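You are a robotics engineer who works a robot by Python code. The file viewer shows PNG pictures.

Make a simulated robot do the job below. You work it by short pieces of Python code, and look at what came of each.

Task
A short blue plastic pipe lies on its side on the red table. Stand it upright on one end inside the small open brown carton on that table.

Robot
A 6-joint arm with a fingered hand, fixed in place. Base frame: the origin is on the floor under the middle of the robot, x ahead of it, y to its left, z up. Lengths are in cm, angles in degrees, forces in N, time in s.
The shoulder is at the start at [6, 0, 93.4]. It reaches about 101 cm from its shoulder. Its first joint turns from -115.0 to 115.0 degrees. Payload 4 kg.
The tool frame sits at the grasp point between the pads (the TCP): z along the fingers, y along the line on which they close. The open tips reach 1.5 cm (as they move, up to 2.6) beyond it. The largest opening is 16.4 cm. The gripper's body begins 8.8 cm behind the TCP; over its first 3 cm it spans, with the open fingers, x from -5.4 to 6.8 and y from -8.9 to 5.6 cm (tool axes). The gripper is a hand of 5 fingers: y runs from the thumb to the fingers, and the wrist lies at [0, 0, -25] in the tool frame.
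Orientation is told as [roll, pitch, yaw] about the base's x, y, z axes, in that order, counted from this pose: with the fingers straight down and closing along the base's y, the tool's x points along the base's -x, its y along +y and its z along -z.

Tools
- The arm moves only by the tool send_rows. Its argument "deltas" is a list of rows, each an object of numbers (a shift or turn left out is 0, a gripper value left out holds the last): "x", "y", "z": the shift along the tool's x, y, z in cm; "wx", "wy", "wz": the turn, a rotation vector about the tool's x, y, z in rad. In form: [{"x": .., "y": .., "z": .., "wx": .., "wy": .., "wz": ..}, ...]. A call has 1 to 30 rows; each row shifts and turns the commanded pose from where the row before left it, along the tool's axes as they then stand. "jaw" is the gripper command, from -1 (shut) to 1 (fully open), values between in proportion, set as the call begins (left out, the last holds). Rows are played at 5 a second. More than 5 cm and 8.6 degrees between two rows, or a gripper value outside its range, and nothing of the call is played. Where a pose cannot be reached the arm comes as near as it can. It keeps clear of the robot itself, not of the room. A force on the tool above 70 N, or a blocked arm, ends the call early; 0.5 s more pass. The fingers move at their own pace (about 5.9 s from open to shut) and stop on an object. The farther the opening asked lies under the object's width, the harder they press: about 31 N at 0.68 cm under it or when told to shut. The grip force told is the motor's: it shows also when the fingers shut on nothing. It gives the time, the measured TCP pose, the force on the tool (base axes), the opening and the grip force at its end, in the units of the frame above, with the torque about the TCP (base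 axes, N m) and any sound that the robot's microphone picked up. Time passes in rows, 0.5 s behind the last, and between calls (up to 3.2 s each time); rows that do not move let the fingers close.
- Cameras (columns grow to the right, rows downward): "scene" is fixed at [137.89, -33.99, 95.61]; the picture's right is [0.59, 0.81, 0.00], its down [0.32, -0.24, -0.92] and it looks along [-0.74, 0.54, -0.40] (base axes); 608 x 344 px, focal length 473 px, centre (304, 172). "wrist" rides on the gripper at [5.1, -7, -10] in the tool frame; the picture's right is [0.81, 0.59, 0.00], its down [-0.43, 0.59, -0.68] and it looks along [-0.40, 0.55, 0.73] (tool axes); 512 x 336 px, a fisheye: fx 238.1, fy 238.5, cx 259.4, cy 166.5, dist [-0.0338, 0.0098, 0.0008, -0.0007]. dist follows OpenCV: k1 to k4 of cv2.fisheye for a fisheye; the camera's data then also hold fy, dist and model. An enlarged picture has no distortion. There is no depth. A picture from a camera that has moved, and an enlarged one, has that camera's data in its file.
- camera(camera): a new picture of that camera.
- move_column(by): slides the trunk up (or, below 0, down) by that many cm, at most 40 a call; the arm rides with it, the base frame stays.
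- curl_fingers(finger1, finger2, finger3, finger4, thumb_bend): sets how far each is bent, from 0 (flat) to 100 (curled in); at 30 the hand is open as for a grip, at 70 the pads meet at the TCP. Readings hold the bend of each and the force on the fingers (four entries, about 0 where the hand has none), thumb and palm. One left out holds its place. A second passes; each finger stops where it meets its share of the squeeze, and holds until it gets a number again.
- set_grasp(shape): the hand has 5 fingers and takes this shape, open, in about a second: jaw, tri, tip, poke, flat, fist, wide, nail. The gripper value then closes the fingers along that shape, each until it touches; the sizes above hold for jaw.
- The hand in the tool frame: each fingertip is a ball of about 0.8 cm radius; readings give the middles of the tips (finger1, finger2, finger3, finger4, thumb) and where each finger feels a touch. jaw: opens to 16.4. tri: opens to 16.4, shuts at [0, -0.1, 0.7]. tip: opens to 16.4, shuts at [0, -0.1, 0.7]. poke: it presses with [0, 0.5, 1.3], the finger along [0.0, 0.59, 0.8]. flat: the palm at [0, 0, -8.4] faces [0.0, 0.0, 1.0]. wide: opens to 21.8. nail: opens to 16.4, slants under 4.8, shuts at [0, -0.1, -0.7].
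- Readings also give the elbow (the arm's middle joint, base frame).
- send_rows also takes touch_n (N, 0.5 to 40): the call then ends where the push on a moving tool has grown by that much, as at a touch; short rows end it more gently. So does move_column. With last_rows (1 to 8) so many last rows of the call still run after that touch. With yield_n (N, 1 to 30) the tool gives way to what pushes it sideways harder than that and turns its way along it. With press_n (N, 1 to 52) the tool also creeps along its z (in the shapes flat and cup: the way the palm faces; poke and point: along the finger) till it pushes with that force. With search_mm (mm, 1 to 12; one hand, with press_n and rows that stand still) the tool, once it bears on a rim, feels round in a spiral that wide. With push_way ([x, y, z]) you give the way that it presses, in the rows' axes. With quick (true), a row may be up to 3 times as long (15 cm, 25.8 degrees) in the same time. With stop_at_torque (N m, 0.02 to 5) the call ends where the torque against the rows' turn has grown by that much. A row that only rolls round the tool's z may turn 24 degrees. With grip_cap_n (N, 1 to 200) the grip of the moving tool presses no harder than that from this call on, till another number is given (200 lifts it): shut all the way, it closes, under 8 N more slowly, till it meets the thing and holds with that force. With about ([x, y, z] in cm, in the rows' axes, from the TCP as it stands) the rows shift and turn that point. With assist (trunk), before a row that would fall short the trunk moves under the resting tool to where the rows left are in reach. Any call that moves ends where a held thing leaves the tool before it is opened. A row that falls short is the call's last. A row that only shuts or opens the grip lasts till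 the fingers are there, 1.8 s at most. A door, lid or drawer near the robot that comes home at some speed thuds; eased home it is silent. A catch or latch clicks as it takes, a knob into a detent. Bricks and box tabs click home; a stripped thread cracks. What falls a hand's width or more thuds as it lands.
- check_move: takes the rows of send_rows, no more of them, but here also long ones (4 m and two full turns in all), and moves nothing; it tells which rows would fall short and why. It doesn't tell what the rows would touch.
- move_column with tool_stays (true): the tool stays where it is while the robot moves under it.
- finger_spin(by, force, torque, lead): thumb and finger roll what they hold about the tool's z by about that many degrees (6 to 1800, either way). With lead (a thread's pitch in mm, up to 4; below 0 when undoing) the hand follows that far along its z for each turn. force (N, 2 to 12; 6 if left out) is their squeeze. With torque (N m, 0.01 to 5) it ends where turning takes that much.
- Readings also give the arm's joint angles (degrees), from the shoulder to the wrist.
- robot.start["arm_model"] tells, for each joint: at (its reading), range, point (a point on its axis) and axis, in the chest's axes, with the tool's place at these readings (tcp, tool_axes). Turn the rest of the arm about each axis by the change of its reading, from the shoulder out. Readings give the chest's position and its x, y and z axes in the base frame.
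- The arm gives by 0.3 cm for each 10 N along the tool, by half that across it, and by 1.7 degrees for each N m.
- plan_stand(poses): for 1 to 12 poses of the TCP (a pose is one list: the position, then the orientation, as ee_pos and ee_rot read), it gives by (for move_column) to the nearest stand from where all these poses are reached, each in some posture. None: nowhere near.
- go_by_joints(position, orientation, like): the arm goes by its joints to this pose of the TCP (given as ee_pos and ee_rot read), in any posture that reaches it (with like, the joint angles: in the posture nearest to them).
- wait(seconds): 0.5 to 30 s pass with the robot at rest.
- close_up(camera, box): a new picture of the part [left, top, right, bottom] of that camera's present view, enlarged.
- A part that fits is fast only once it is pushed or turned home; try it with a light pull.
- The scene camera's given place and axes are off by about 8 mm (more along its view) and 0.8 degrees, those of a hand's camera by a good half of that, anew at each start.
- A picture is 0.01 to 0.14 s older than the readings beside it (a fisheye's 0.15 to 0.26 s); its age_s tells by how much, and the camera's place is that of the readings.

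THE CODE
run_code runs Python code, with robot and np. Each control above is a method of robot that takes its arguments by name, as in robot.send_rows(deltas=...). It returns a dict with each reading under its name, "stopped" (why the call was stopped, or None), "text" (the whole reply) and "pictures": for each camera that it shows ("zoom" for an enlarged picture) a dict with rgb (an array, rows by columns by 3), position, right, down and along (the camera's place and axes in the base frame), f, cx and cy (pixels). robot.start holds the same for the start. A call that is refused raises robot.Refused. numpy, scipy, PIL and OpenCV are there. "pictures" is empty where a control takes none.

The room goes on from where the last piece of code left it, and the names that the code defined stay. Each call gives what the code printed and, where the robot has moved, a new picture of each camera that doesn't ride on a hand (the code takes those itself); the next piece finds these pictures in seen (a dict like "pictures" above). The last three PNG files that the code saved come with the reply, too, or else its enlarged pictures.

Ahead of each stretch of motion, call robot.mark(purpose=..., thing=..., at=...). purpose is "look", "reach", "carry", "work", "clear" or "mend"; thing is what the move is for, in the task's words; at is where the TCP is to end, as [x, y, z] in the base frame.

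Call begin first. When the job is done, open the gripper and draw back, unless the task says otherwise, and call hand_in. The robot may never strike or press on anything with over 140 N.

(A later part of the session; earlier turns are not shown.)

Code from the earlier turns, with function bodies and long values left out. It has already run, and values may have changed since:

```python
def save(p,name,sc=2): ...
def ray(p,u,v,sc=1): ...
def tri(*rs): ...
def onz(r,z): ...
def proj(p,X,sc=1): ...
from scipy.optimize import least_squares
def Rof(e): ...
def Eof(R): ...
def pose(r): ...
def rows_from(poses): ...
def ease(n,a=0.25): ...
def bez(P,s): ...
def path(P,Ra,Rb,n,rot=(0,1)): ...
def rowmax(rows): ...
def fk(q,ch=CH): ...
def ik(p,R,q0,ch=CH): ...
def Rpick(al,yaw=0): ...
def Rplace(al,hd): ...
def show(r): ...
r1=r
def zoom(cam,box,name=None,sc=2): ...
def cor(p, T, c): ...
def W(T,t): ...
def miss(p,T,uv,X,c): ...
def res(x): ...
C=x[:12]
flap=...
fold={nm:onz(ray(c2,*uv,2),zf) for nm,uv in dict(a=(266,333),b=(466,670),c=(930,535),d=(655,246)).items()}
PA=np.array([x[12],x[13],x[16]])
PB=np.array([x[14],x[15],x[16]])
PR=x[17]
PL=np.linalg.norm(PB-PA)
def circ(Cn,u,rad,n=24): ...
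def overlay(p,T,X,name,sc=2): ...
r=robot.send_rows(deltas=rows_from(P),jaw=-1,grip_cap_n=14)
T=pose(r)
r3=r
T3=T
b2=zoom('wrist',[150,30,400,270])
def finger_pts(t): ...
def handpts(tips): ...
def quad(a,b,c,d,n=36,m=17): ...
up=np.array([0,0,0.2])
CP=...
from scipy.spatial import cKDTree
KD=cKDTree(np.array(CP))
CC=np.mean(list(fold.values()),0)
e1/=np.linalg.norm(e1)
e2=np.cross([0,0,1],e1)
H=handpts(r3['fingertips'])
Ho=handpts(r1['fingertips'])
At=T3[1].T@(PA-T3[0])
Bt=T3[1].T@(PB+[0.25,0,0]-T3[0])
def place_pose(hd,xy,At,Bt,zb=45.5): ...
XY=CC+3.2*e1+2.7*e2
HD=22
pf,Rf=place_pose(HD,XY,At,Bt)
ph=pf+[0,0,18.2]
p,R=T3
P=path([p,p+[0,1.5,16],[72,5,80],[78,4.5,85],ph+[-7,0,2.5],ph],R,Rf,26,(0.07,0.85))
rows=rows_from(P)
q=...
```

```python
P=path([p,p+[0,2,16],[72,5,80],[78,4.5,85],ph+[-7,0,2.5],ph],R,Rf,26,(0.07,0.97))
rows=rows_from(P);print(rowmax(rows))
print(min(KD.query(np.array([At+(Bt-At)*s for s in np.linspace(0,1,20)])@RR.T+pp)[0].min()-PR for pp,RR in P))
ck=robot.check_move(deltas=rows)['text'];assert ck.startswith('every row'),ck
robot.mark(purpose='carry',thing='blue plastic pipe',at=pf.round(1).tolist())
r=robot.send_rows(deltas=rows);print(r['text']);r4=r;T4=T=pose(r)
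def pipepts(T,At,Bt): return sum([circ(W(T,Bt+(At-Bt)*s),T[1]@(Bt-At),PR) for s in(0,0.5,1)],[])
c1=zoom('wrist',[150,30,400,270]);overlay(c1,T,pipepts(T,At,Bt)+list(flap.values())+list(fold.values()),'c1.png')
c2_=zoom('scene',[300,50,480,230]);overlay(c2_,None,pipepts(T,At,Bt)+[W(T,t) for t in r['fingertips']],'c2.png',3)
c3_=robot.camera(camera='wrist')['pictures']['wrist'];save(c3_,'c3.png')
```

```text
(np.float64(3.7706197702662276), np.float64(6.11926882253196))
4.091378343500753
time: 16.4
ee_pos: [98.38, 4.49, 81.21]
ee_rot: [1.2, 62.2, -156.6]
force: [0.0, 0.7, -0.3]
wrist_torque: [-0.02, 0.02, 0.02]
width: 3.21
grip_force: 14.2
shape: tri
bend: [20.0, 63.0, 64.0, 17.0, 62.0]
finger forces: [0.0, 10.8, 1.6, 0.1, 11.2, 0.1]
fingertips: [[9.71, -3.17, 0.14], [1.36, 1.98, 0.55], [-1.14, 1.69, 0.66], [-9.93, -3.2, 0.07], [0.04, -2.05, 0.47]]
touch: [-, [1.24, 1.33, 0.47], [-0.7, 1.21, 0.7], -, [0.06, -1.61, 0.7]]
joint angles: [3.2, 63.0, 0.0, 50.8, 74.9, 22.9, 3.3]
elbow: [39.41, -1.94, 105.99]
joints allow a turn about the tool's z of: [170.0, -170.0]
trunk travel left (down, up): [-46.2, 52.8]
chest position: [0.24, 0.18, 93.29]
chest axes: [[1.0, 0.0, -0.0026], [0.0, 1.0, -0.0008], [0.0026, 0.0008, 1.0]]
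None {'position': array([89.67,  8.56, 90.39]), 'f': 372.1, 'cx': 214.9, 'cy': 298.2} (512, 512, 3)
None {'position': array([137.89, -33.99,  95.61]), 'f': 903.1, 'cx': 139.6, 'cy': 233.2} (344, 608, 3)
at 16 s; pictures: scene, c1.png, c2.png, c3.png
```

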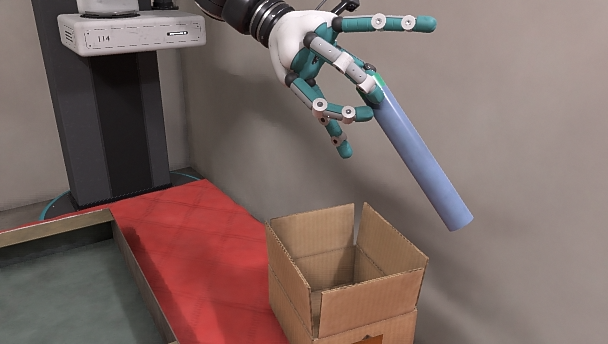

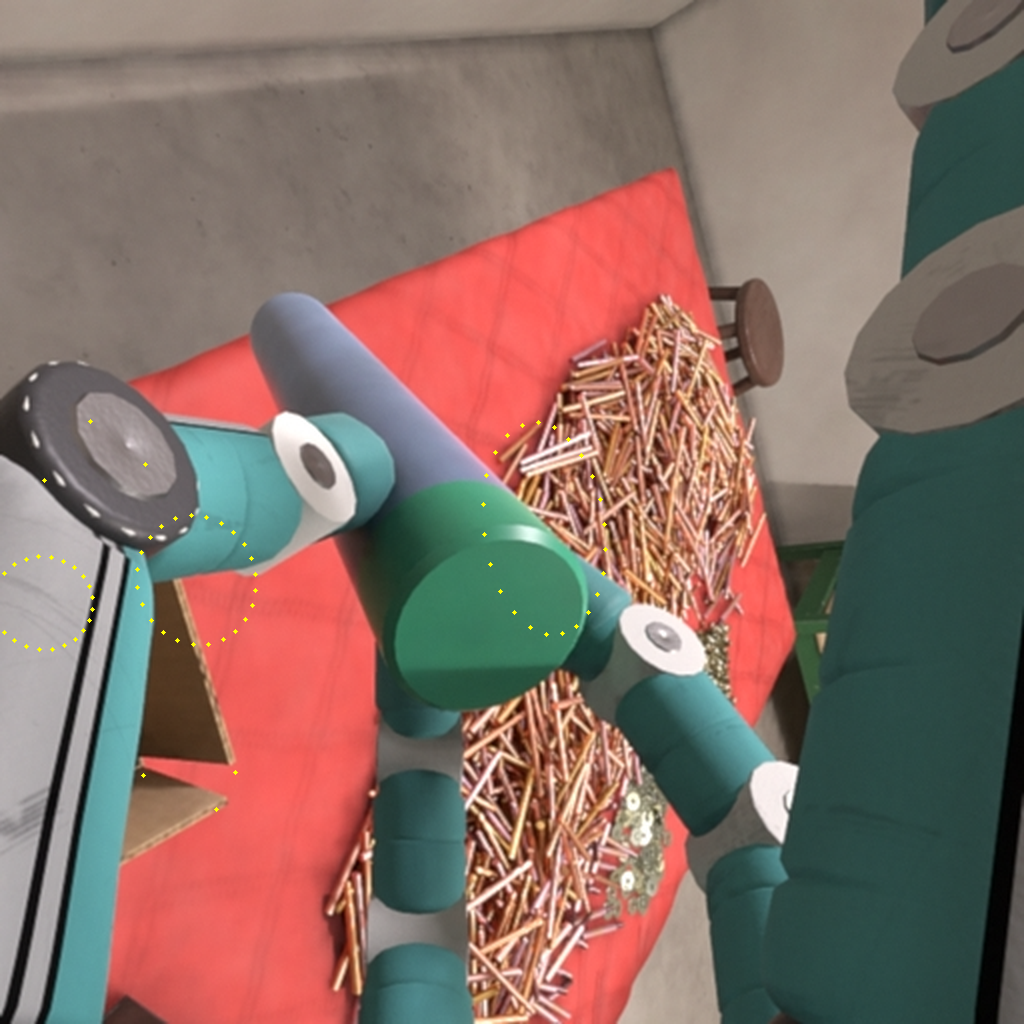

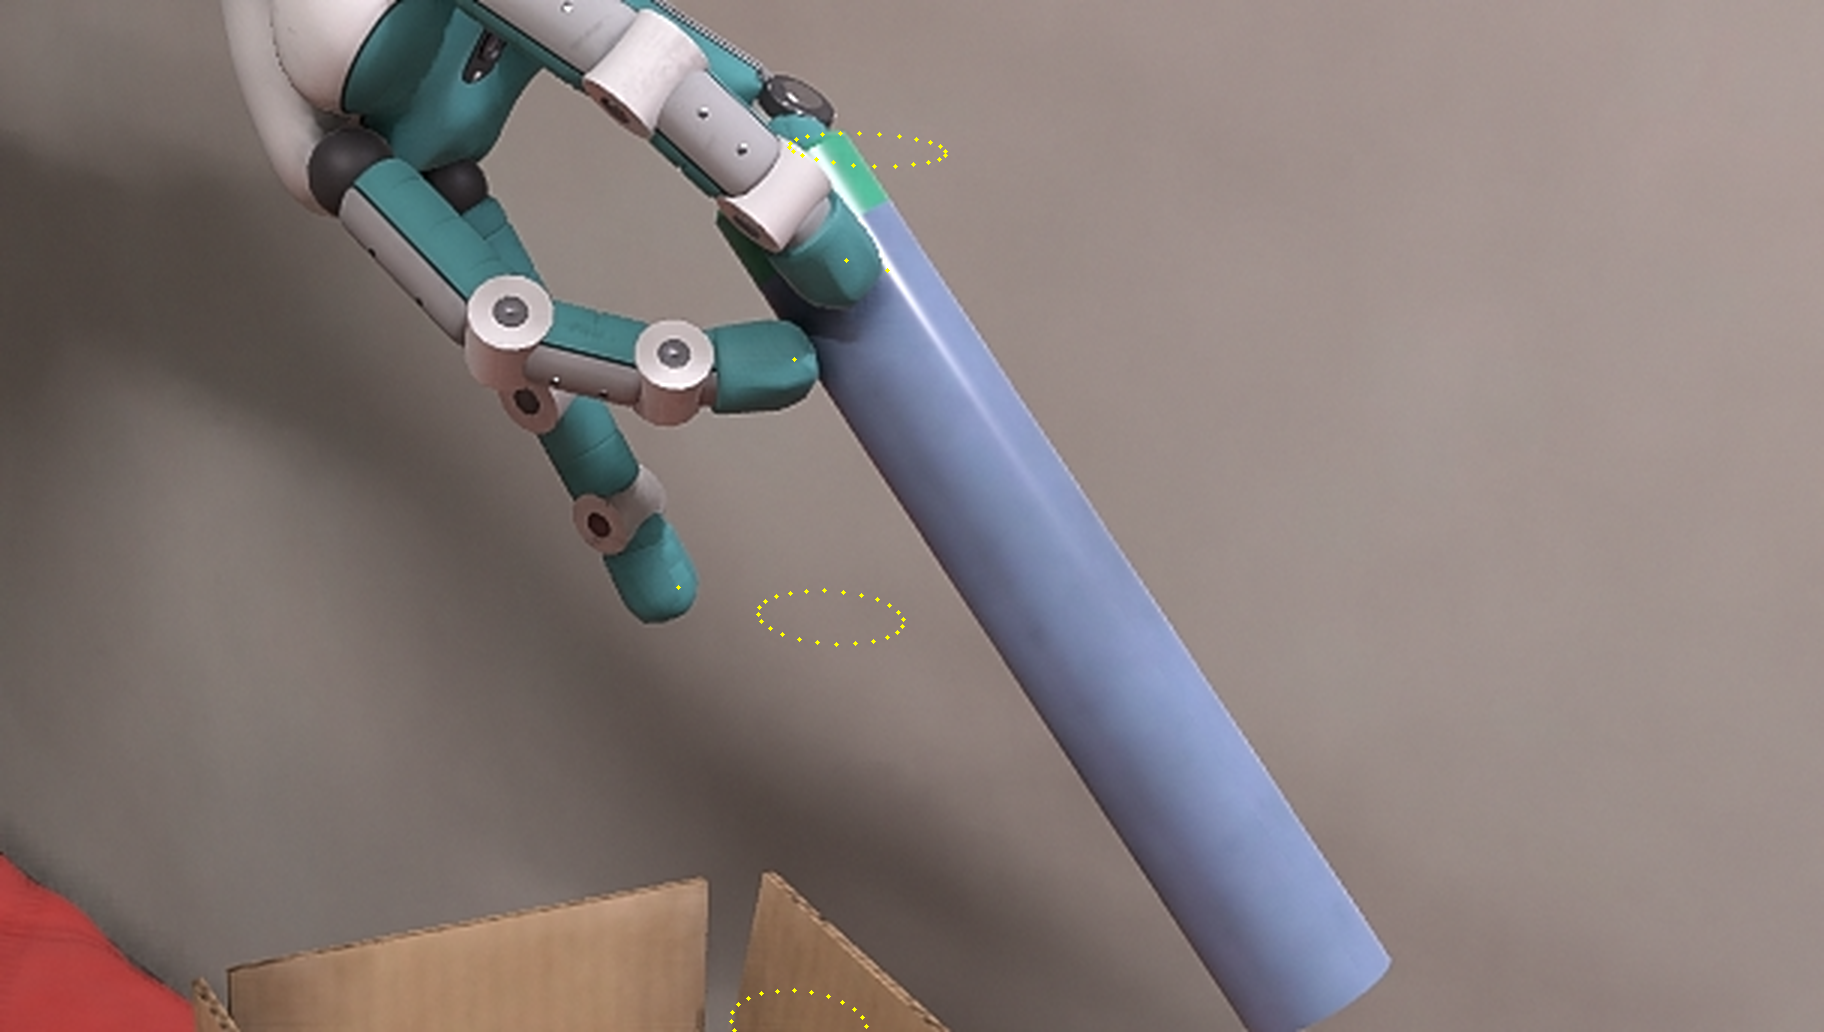

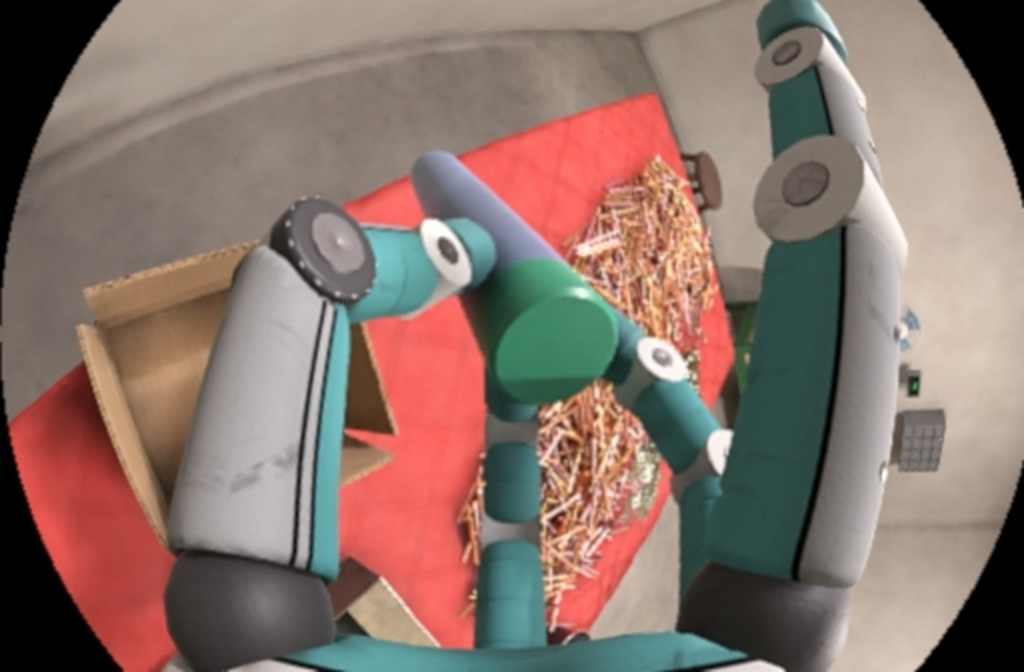

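```python
d1=zoom('wrist',[195,65,325,210],'d1.png')
d2=zoom('scene',[330,55,500,240],'d2.png',3)
def fitpipe(T,sil,ends,A0,B0,c=None):
    c=C if c is None else c
    def f(y):
        A,B=y[:3],y[3:6];u=(B-A)/np.linalg.norm(B-A);out=[[(np.linalg.norm(B-A)-PL)/0.1]]
        for p,TT,uv,sc in sil:
            o,d=ray(cor(p,TT,c),*uv,sc)
            if TT is None:o=o+y[6:9]
            n=np.cross(d,u);n/=np.linalg.norm(n);out.append([(abs((A-o)@n)-PR)/0.05])
        for p,TT,uv,sc,k in ends:
            o,d=ray(cor(p,TT,c),*uv,sc)
            if TT is None:o=o+y[6:9]
            v=(A if k=='A' else B)-o;out.append((v-d*(v@d))/0.1)
        out.append(y[6:9]/0.15)
        return np.concatenate(out)
    s=least_squares(f,np.r_[A0,B0,0,0,0]);print(s.fun.round(1));return s.x[:3],s.x[3:6]
sl=[(c1,T4,u,2) for u in[(255,352),(277,412),(338,548),(378,645),(320,302),(480,461),(565,549)]]+[(c2_,None,u,3) for u in[(845,133),(1389,959),(718,226),(820,385),(1245,1023)]]
en=[(c1,T4,(489,622),2,'B'),(c2_,None,(1317,991),3,'A')]
A,B=fitpipe(T4,sl,en,[108,10,68],[97,4,83])
u=(B-A)/np.linalg.norm(B-A);print(A,B,u,np.degrees(np.arccos(u[2])))
At2=T4[1].T@(A-T4[0]);Bt2=T4[1].T@(B-T4[0]);ut=T4[1].T@u;print(At2,Bt2,ut,np.degrees(np.arccos(-ut[2])))
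for t in r4['fingertips']:
    v=np.array(t)-Bt2;print((-v@ut).round(2),(v-ut*(v@ut)).round(2),np.linalg.norm(v-ut*(v@ut)).round(2))
H=handpts(r4['fingertips'])
for a in(0,-2,-3,-4,-5):
  for hd in(0,):
    p,R=place_pose(hd,CC+a*e1-1*e2,At2,Bt2);wr=p-25*R[:,2]
    print(a,hd,p.round(1),Eof(R).round(1),wr.round(1),np.hypot(wr[0]-6.1,wr[1]).round(1),KD.query(H@R.T+p)[0].min().round(1)-1)
```

```text
d1.png {'position': array([89.67,  8.56, 90.39]), 'f': 775.0, 'cx': 253.4, 'cy': 364.7} (512, 512, 3)
d2.png {'position': array([137.89, -33.99,  95.61]), 'f': 878.7, 'cx': 97.6, 'cy': 217.6} (344, 608, 3)
[-0.3  0.1  1.5 -0.8 -0.7  2.1 -0.2 -1.3  1.  -1.1 -0.4  0.8  0.2 -0.3
 -0.5 -0.   0.3  0.2 -0.1  1.4  1.7  1.1]
[109.83706313   8.89093694  68.39235013] [97.15496834  4.18029826 83.54186514] [-0.62439787 -0.23192641  0.74588031] 41.765232898305
[-5.6191385   0.15869488 16.8322544 ] [ 1.48101074 -0.15636211 -2.19462317] [ 0.34957301 -0.0155117  -0.93678071] 20.48223809843397
-0.74 [ 7.97 -3.    3.02] 9.04
2.65 [0.8  2.1  0.27] 2.26
3.62 [-1.36  1.79 -0.54] 2.31
6.06 [-9.29 -3.14 -3.42] 10.38
2.97 [-0.4  -1.94 -0.12] 1.98
0 0 [94.3  1.8 63.2] [ -0.9  20.5 177.3] [85.5  1.8 86.7] 79.4 0.10000000000000009
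-2 0 [92.3  2.2 63.2] [ -0.9  20.5 177.3] [83.6  2.2 86.7] 77.5 2.1
-3 0 [91.3  2.4 63.2] [ -0.9  20.5 177.3] [82.6  2.4 86.7] 76.5 3.0
-4 0 [90.4  2.7 63.2] [ -0.9  20.5 177.3] [81.6  2.7 86.7] 75.6 2.9
-5 0 [89.4  2.9 63.2] [ -0.9  20.5 177.3] [80.7  2.9 86.7] 74.6 2.2
at 16 s; pictures: d1.png, d2.png
```

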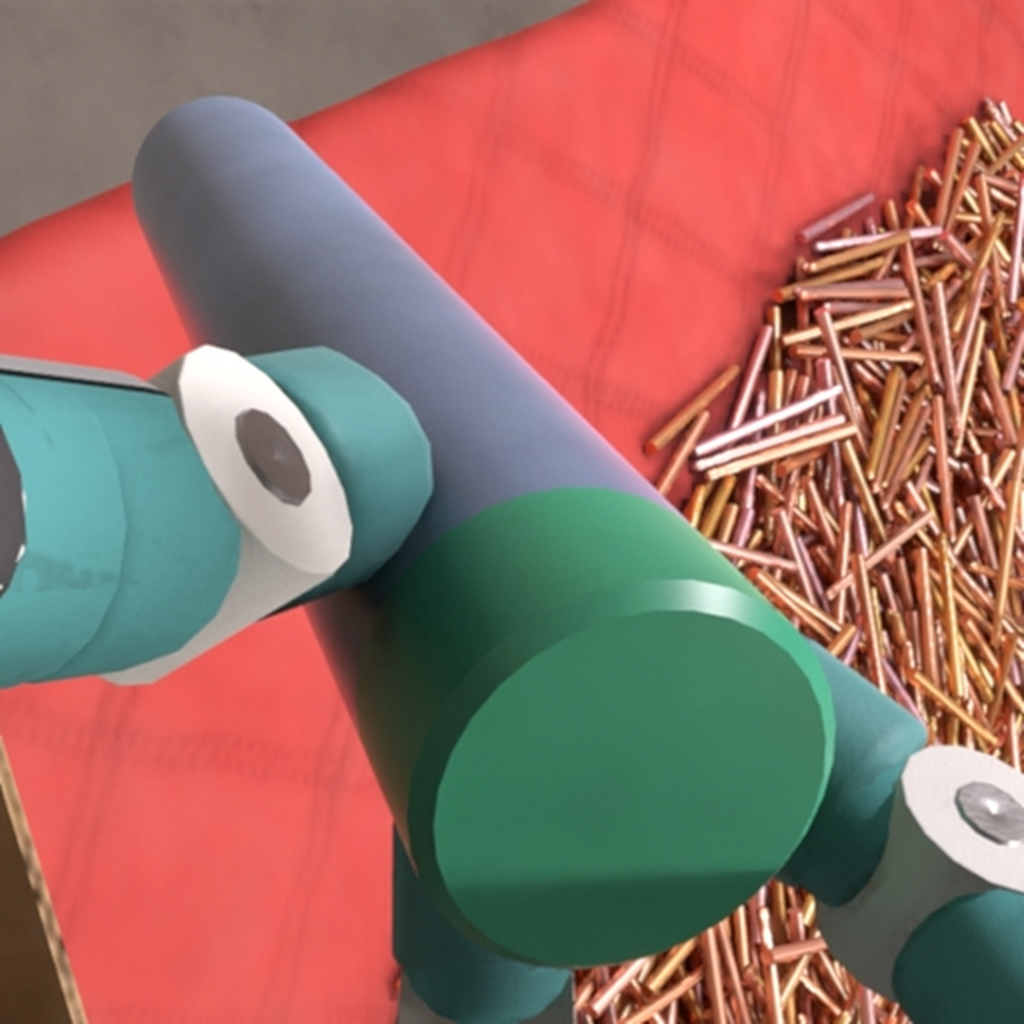

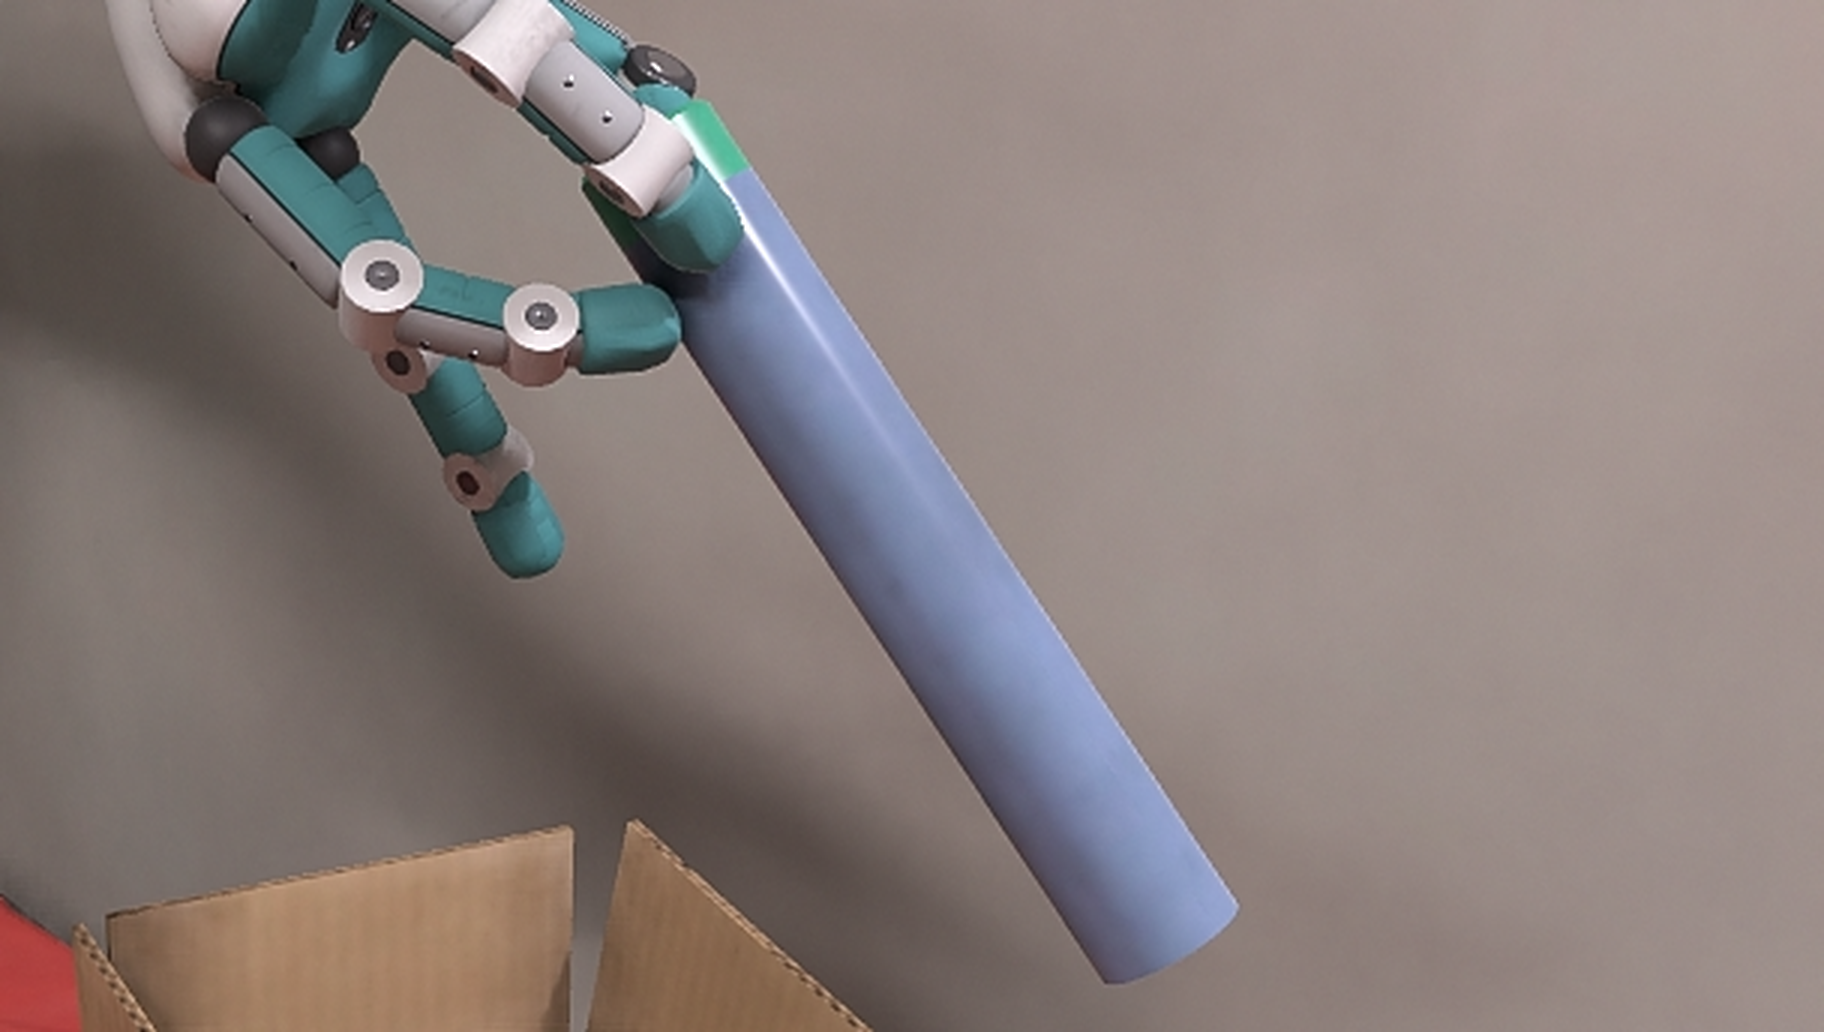

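```python
XY=CC-5.0*e1-2.6*e2;HD=2
pf,Rf=place_pose(HD,XY,At2,Bt2);print(XY,pf,Eof(Rf))
ph=pf+[0,0,17.3];p,R=T4
P=path([p,(p+ph)/2+[0,0,0.3],ph],R,Rf,14)
rows=rows_from(P);print(rowmax(rows))
q=r4['joint angles']
for pp,RR in P+[(pf+[0,0,8],Rf),(pf,Rf)]:
    q,e=ik(pp,RR,q)
    pipe=np.array([At2+(Bt2-At2)*s for s in np.linspace(0,1,20)])@RR.T+pp
    print(pp.round(1),pipe[0].round(1),round(KD.query(pipe)[0].min()-PR,1),round(KD.query(H@RR.T+pp)[0].min()-1,1),q.round(0),round(e,2))
print(robot.check_move(deltas=rows_from(P+[(pf+[0,0,8],Rf),(pf,Rf)]))['text'])
```

```text
[89.65364601  1.44424323 52.82      ] [89.03261106  1.33194534 63.23489201] [ -0.94864679  20.46120068 179.28804899]
(np.float64(0.9388104499124986), np.float64(4.468958841112507))
[98.4  4.5 81.2] [109.8   8.9  68.4] 7.0 12.2 [ 3. 64.  0. 50. 74. 23.  4.] 0.0
[98.3  4.4 81.2] [109.6   8.8  68.3] 6.8 12.2 [ 3. 64.  0. 50. 73. 23.  6.] 0.0
[97.9  4.3 81.2] [108.9   8.4  67.9] 6.2 12.1 [ 3. 63.  0. 51. 68. 22. 11.] 0.0
[97.2  4.1 81.2] [107.7   7.8  67.4] 5.2 11.9 [ 3. 61.  0. 52. 59. 22. 21.] 0.0
[96.4  3.8 81.2] [106.    7.   66.6] 4.3 11.9 [ 2. 60.  0. 52. 46. 23. 35.] 0.0
[95.5  3.5 81.1] [104.2   6.2  65.9] 3.9 12.1 [ 2. 59.  0. 52. 35. 25. 48.] 0.0
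[94.6  3.2 81.1] [102.3   5.5  65.3] 4.1 12.4 [ 1. 58.  0. 51. 25. 28. 58.] 0.0
[93.7  2.9 81. ] [100.4   4.7  64.7] 4.9 12.8 [ 1. 58.  0. 50. 18. 32. 67.] 0.0
[92.8  2.6 81. ] [98.4  4.  64.2] 6.0 13.4 [ 0. 58.  0. 48. 13. 37. 74.] 0.0
[91.9  2.3 80.9] [96.4  3.4 63.7] 7.1 14.0 [ 0. 59.  0. 46.  8. 42. 79.] 0.0
[91.1  2.  80.8] [94.4  2.7 63.4] 6.6 14.7 [-0. 60.  0. 42.  5. 48. 84.] 0.0
[90.2  1.7 80.7] [92.3  2.1 63.1] 5.4 15.5 [-0. 62.  0. 38.  3. 54. 87.] 0.0
[89.5  1.5 80.6] [90.8  1.7 62.9] 4.1 16.0 [-1. 64.  0. 35.  1. 59. 90.] 0.0
[89.2  1.4 80.6] [90.   1.5 62.8] 3.3 16.4 [-1. 65.  0. 32.  1. 62. 91.] 0.0
[89.   1.3 80.5] [89.7  1.4 62.8] 3.0 16.5 [-1. 65.  0. 31.  0. 63. 91.] 0.0
[89.   1.3 71.2] [89.7  1.4 53.5] 2.2 8.4 [-1. 70.  0. 37.  1. 53. 91.] 0.0
[89.   1.3 63.2] [89.7  1.4 45.5] 2.2 2.0 [-1. 77.  0. 35.  1. 48. 91.] 0.0
every row is in reach
fingertips at the last pose, as now bent (base frame): [[98.2, 4.3, 66.5], [90.4, -0.6, 63.3], [88.1, -0.4, 62.4], [79.7, 4.6, 60.0], [89.2, 3.4, 62.9]]
at 16 s; pictures: scene
```

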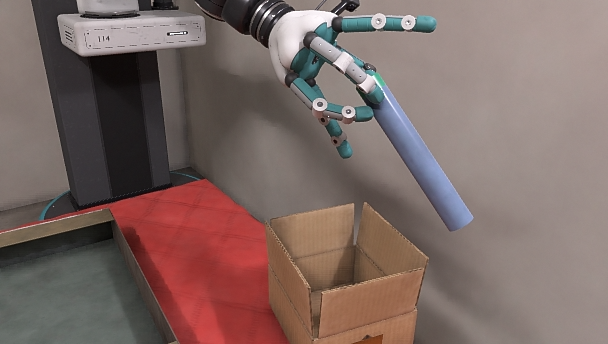

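```python
robot.mark(purpose='mend',thing='blue plastic pipe',at=ph.round(1).tolist())
r=robot.send_rows(deltas=rows);print(r['text']);r5=r;T5=T=pose(r)
f1=zoom('wrist',[195,65,325,210]);overlay(f1,T,pipepts(T,At2,Bt2)+list(flap.values())+list(fold.values()),'f1.png')
f2=zoom('scene',[250,45,440,265]);overlay(f2,None,pipepts(T,At2,Bt2)+[W(T,t) for t in r['fingertips']],'f2.png',3)
f3=zoom('wrist',[110,0,350,230]);overlay(f3,T,list(flap.values())+list(fold.values())+circ(np.array([XY[0],XY[1],45.5]),np.array([0,0,1.]),PR),'f3.png')
```

```text
time: 19.8
ee_pos: [89.06, 1.31, 80.65]
ee_rot: [-0.8, 20.0, 179.5]
force: [0.4, -0.4, -0.2]
wrist_torque: [-0.06, 0.0, 0.0]
width: 3.25
grip_force: 14.1
shape: tri
bend: [20.0, 63.0, 64.0, 17.0, 62.0]
finger forces: [0.1, 11.7, 0.6, 0.0, 12.2, 0.0]
fingertips: [[9.71, -3.17, 0.14], [1.41, 1.8, 0.48], [-1.19, 1.73, 0.62], [-9.93, -3.2, 0.07], [0.04, -2.05, 0.47]]
touch: [-, [1.24, 1.39, 0.43], [-0.69, 1.16, 0.65], -, [0.09, -1.56, 0.66]]
joint angles: [-0.7, 64.7, 0.0, 31.6, 0.5, 63.5, 90.9]
elbow: [39.64, 0.62, 104.88]
joints allow a turn about the tool's z of: [80.0, -260.0]
trunk travel left (down, up): [-46.2, 52.8]
chest position: [0.25, 0.19, 93.29]
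chest axes: [[1.0, 0.0, -0.0026], [0.0, 1.0, -0.0009], [0.0026, 0.0009, 1.0]]
None {'position': array([90.48,  8.01, 91.87]), 'f': 775.0, 'cx': 253.4, 'cy': 364.7} (512, 512, 3)
None {'position': array([137.89, -33.99,  95.61]), 'f': 738.9, 'cx': 239.9, 'cy': 198.6} (344, 608, 3)
None {'position': array([90.48,  8.01, 91.87]), 'f': 351.0, 'cx': 335.4, 'cy': 385.8} (512, 512, 3)
at 20 s; pictures: scene, f1.png, f2.png, f3.png
```

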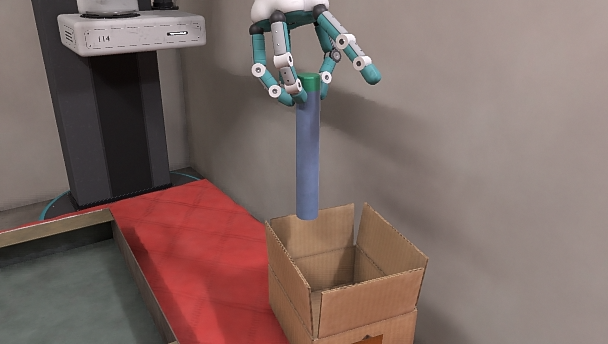

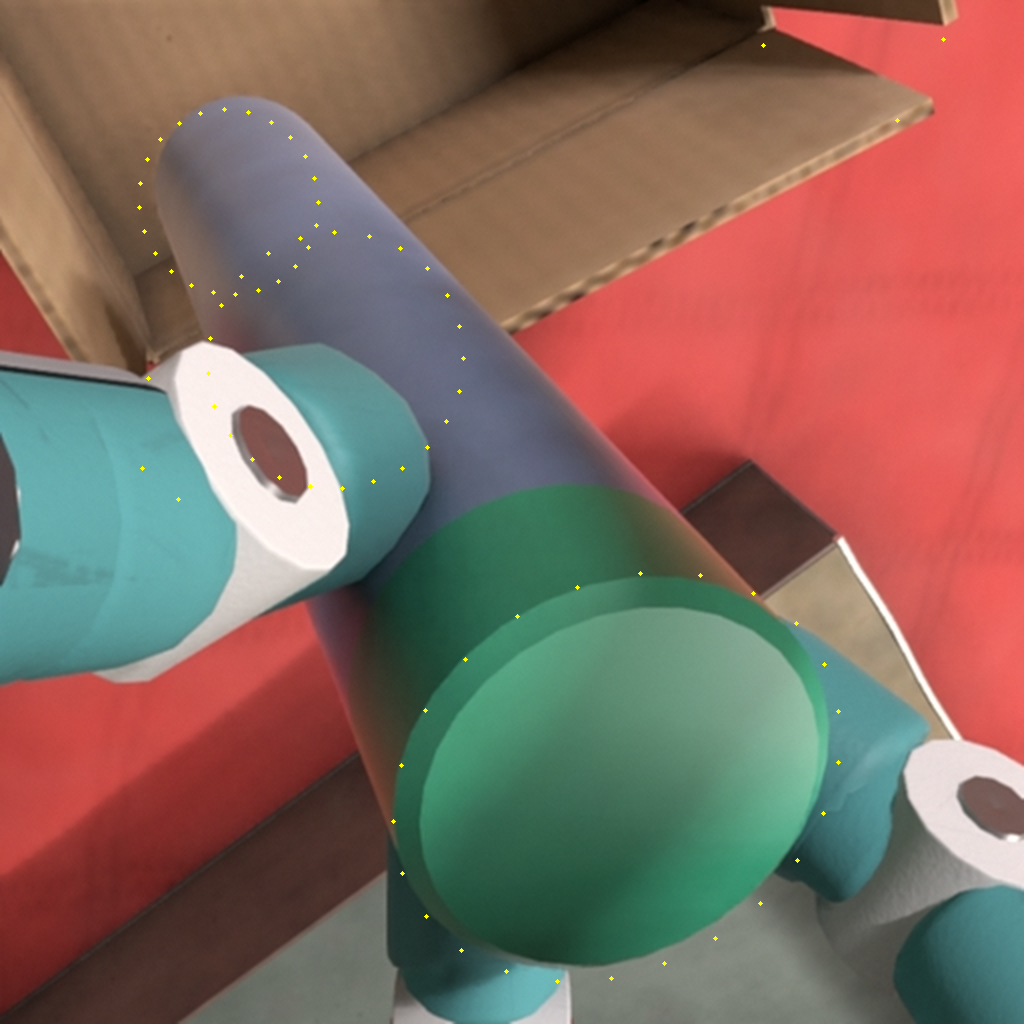

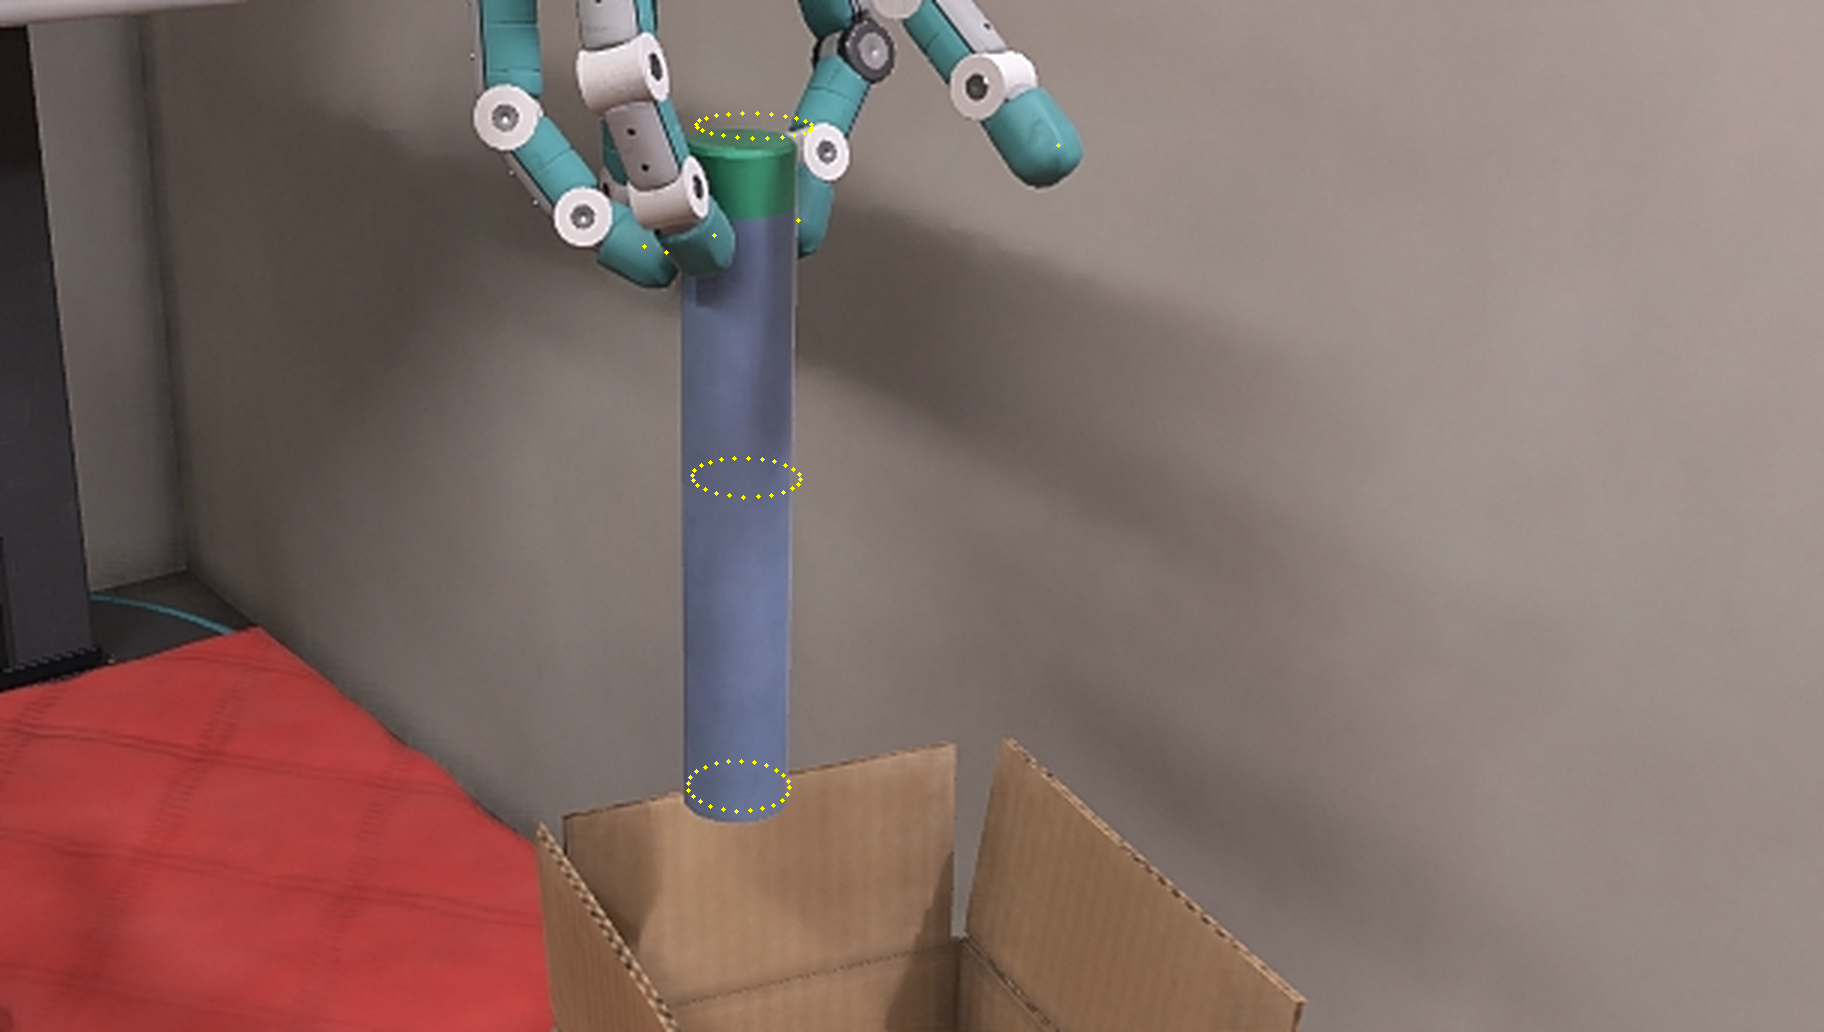

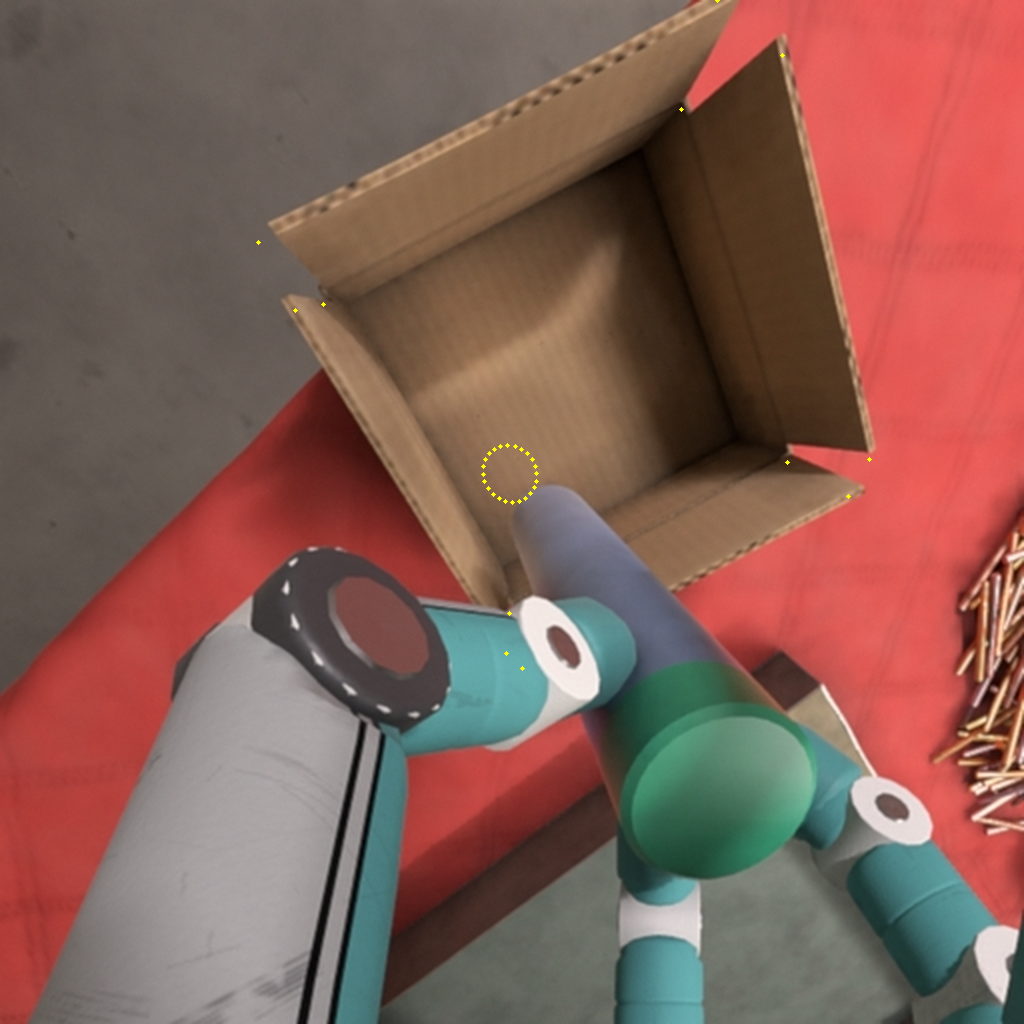

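```python
sl=[(f1,T5,u,2) for u in[(162,218),(204,338),(306,600),(392,828),(305,120),(515,337),(680,512),(770,607)]]+[(f2,None,u,3) for u in[(682,300),(685,792),(797,270),(788,792)]]
en=[(f1,T5,(615,778),2,'B'),(f2,None,(740,139),3,'B'),(f2,None,(737,796),3,'A')]
for c in (np.zeros(12),C):
    A,B=fitpipe(T5,sl,en,[89.7,1.4,63],[89.7,1.4,83],c)
    u=(B-A)/np.linalg.norm(B-A);print(A.round(2),B.round(2),np.degrees(u[:2]).round(2))
At3=T5[1].T@(A-T5[0]);Bt3=T5[1].T@(B-T5[0]);ut=T5[1].T@u;print(At3,Bt3,ut,np.degrees(np.arccos(-ut[2])))
cf=cor(f3,T5,C)
for uv,zz in(((322,291),52.8),((506,603),52.8),((790,452),52.8),((687,104),52.8),((284,300),60.4),((470,602),60.4),((641,150),45.5),((737,441),45.5),((503,565),45.5),((347,305),45.5)):
    X=onz(ray(cf,*uv,2),zz);print(uv,X,((X-CC)@e1).round(2),((X-CC)@e2).round(2))
for t in r5['fingertips']:
    v=np.array(t)-Bt3;print((-v@ut).round(2),(v-ut*(v@ut)).round(2),np.linalg.norm(v-ut*(v@ut)).round(2))
XY=CC-4.8*e1-2.6*e2
pf,Rf=place_pose(2,XY,At3,Bt3);print(XY,pf,Eof(Rf))
```

```text
[-0.3  0.4  0.8 -0.4 -0.5  1.1  0.2 -0.5 -0.8  0.1  0.6  1.2 -0.2  0.3
  1.  -0.8 -0.4 -0.2  1.1  0.2 -0.1 -0.3 -1.1 -1.1  1.2]
[89.66  1.67 62.9 ] [89.53  1.74 83.21] [-0.38  0.21]
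[-0.6 -0.1  0.7 -0.1 -0.   0.4  0.5  0.  -0.1  0.6  0.3  0.4  0.   0.
 -0.2  0.1 -0.   0.1  0.5  0.2 -0.3 -0.6  1.1  1.  -0.2]
[89.91  1.33 62.59] [89.68  1.27 82.87] [-0.65 -0.17]
[-5.37852353  0.21773424 17.25856542] [ 1.34001052  0.01337777 -1.8754569 ] [ 0.33128348 -0.01007659 -0.94347746] 19.355999984629083
(322, 291) [88.81 12.57 52.8 ] -8.4 8.03
(506, 603) [85.09 -2.1  52.8 ] -8.62 -7.11
(790, 452) [102.13  -6.36  52.8 ] 8.95 -7.3
(687, 104) [105.78   8.24  52.8 ] 9.11 7.75
(284, 300) [88.   12.16 60.4 ] -9.09 7.44
(470, 602) [85.09  0.88 60.4 ] -9.31 -4.21
(641, 150) [105.53   8.32  45.5 ] 8.85 7.77
(737, 441) [101.83  -6.17  45.5 ] 8.61 -7.19
(503, 565) [85.6  -2.11 45.5 ] -8.12 -7.0
(347, 305) [88.95 12.4  45.5 ] -8.22 7.89
-0.9 [ 8.07 -3.17  2.87] 9.13
2.22 [0.8  1.76 0.26] 1.96
3.21 [-1.47  1.68 -0.53] 2.3
5.54 [-9.44 -3.27 -3.28] 10.51
2.62 [-0.43 -2.09 -0.13] 2.14
[89.84820356  1.39790358 52.82      ] [89.20499967  1.429587   63.56707749] [  -0.61191097   19.34669585 -179.84652241]
at 20 s; pictures: none, as the robot has not moved
```

```python
p,R=T5
P=path([p,pf+[0,0,1.1]],R,Rf,12,(0.2,1))
rows=rows_from(P);print(rowmax(rows))
ck=robot.check_move(deltas=rows_from(P+[(pf-[0,0,0.5],Rf)]))['text'];print(ck);assert ck.startswith('every row')
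robot.mark(purpose='carry',thing='blue plastic pipe',at=pf.round(1).tolist())
r=robot.send_rows(deltas=rows);print(r['text']);r6=r;T6=T=pose(r)
g1=zoom('wrist',[195,65,325,210]);overlay(g1,T,pipepts(T,At3,Bt3),'g1.png')
g2=zoom('scene',[240,140,440,330]);overlay(g2,None,pipepts(T,At3,Bt3)+[W(T,t) for t in r['fingertips']],'g2.png',3)
print(W(T,At3),W(T,Bt3))
```

```text
(np.float64(1.7760030655516614), np.float64(0.1247259757512853))
every row is in reach
fingertips at the last pose, as now bent (base frame): [[98.5, 4.5, 66.1], [90.7, -0.4, 63.0], [88.3, -0.2, 62.0], [79.9, 4.7, 59.8], [89.4, 3.6, 62.6]]
time: 22.7
ee_pos: [89.15, 1.68, 64.7]
ee_rot: [-0.8, 19.7, 180.1]
force: [-0.3, 0.0, 0.5]
wrist_torque: [0.0, 0.03, 0.0]
width: 3.26
grip_force: 14.4
shape: tri
bend: [20.0, 63.0, 65.0, 17.0, 62.0]
finger forces: [0.1, 11.7, 0.5, 0.0, 12.1, 0.1]
fingertips: [[9.71, -3.17, 0.14], [1.56, 1.8, 0.4], [-1.14, 1.75, 0.48], [-9.93, -3.2, 0.07], [0.04, -2.05, 0.47]]
touch: [-, [1.26, 1.36, 0.54], [-0.74, 1.19, 0.69], -, [0.09, -1.55, 0.58]]
joint angles: [-0.9, 75.6, 0.0, 34.1, 0.6, 50.4, 90.5]
elbow: [41.19, 0.55, 98.73]
joints allow a turn about the tool's z of: [80.0, -260.0]
trunk travel left (down, up): [-46.2, 52.8]
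chest position: [0.24, 0.2, 93.29]
chest axes: [[1.0, 0.0, -0.0026], [0.0, 1.0, -0.0009], [0.0026, 0.0009, 1.0]]
None {'position': array([90.63,  8.37, 75.86]), 'f': 775.0, 'cx': 253.4, 'cy': 364.7} (512, 512, 3)
None {'position': array([137.89, -33.99,  95.61]), 'f': 855.6, 'cx': 238.8, 'cy': 57.9} (344, 608, 3)
[89.90447505  1.70457103 46.63721595] [89.77956548  1.64153681 66.91705066]
at 23 s; pictures: scene, g1.png, g2.png
```

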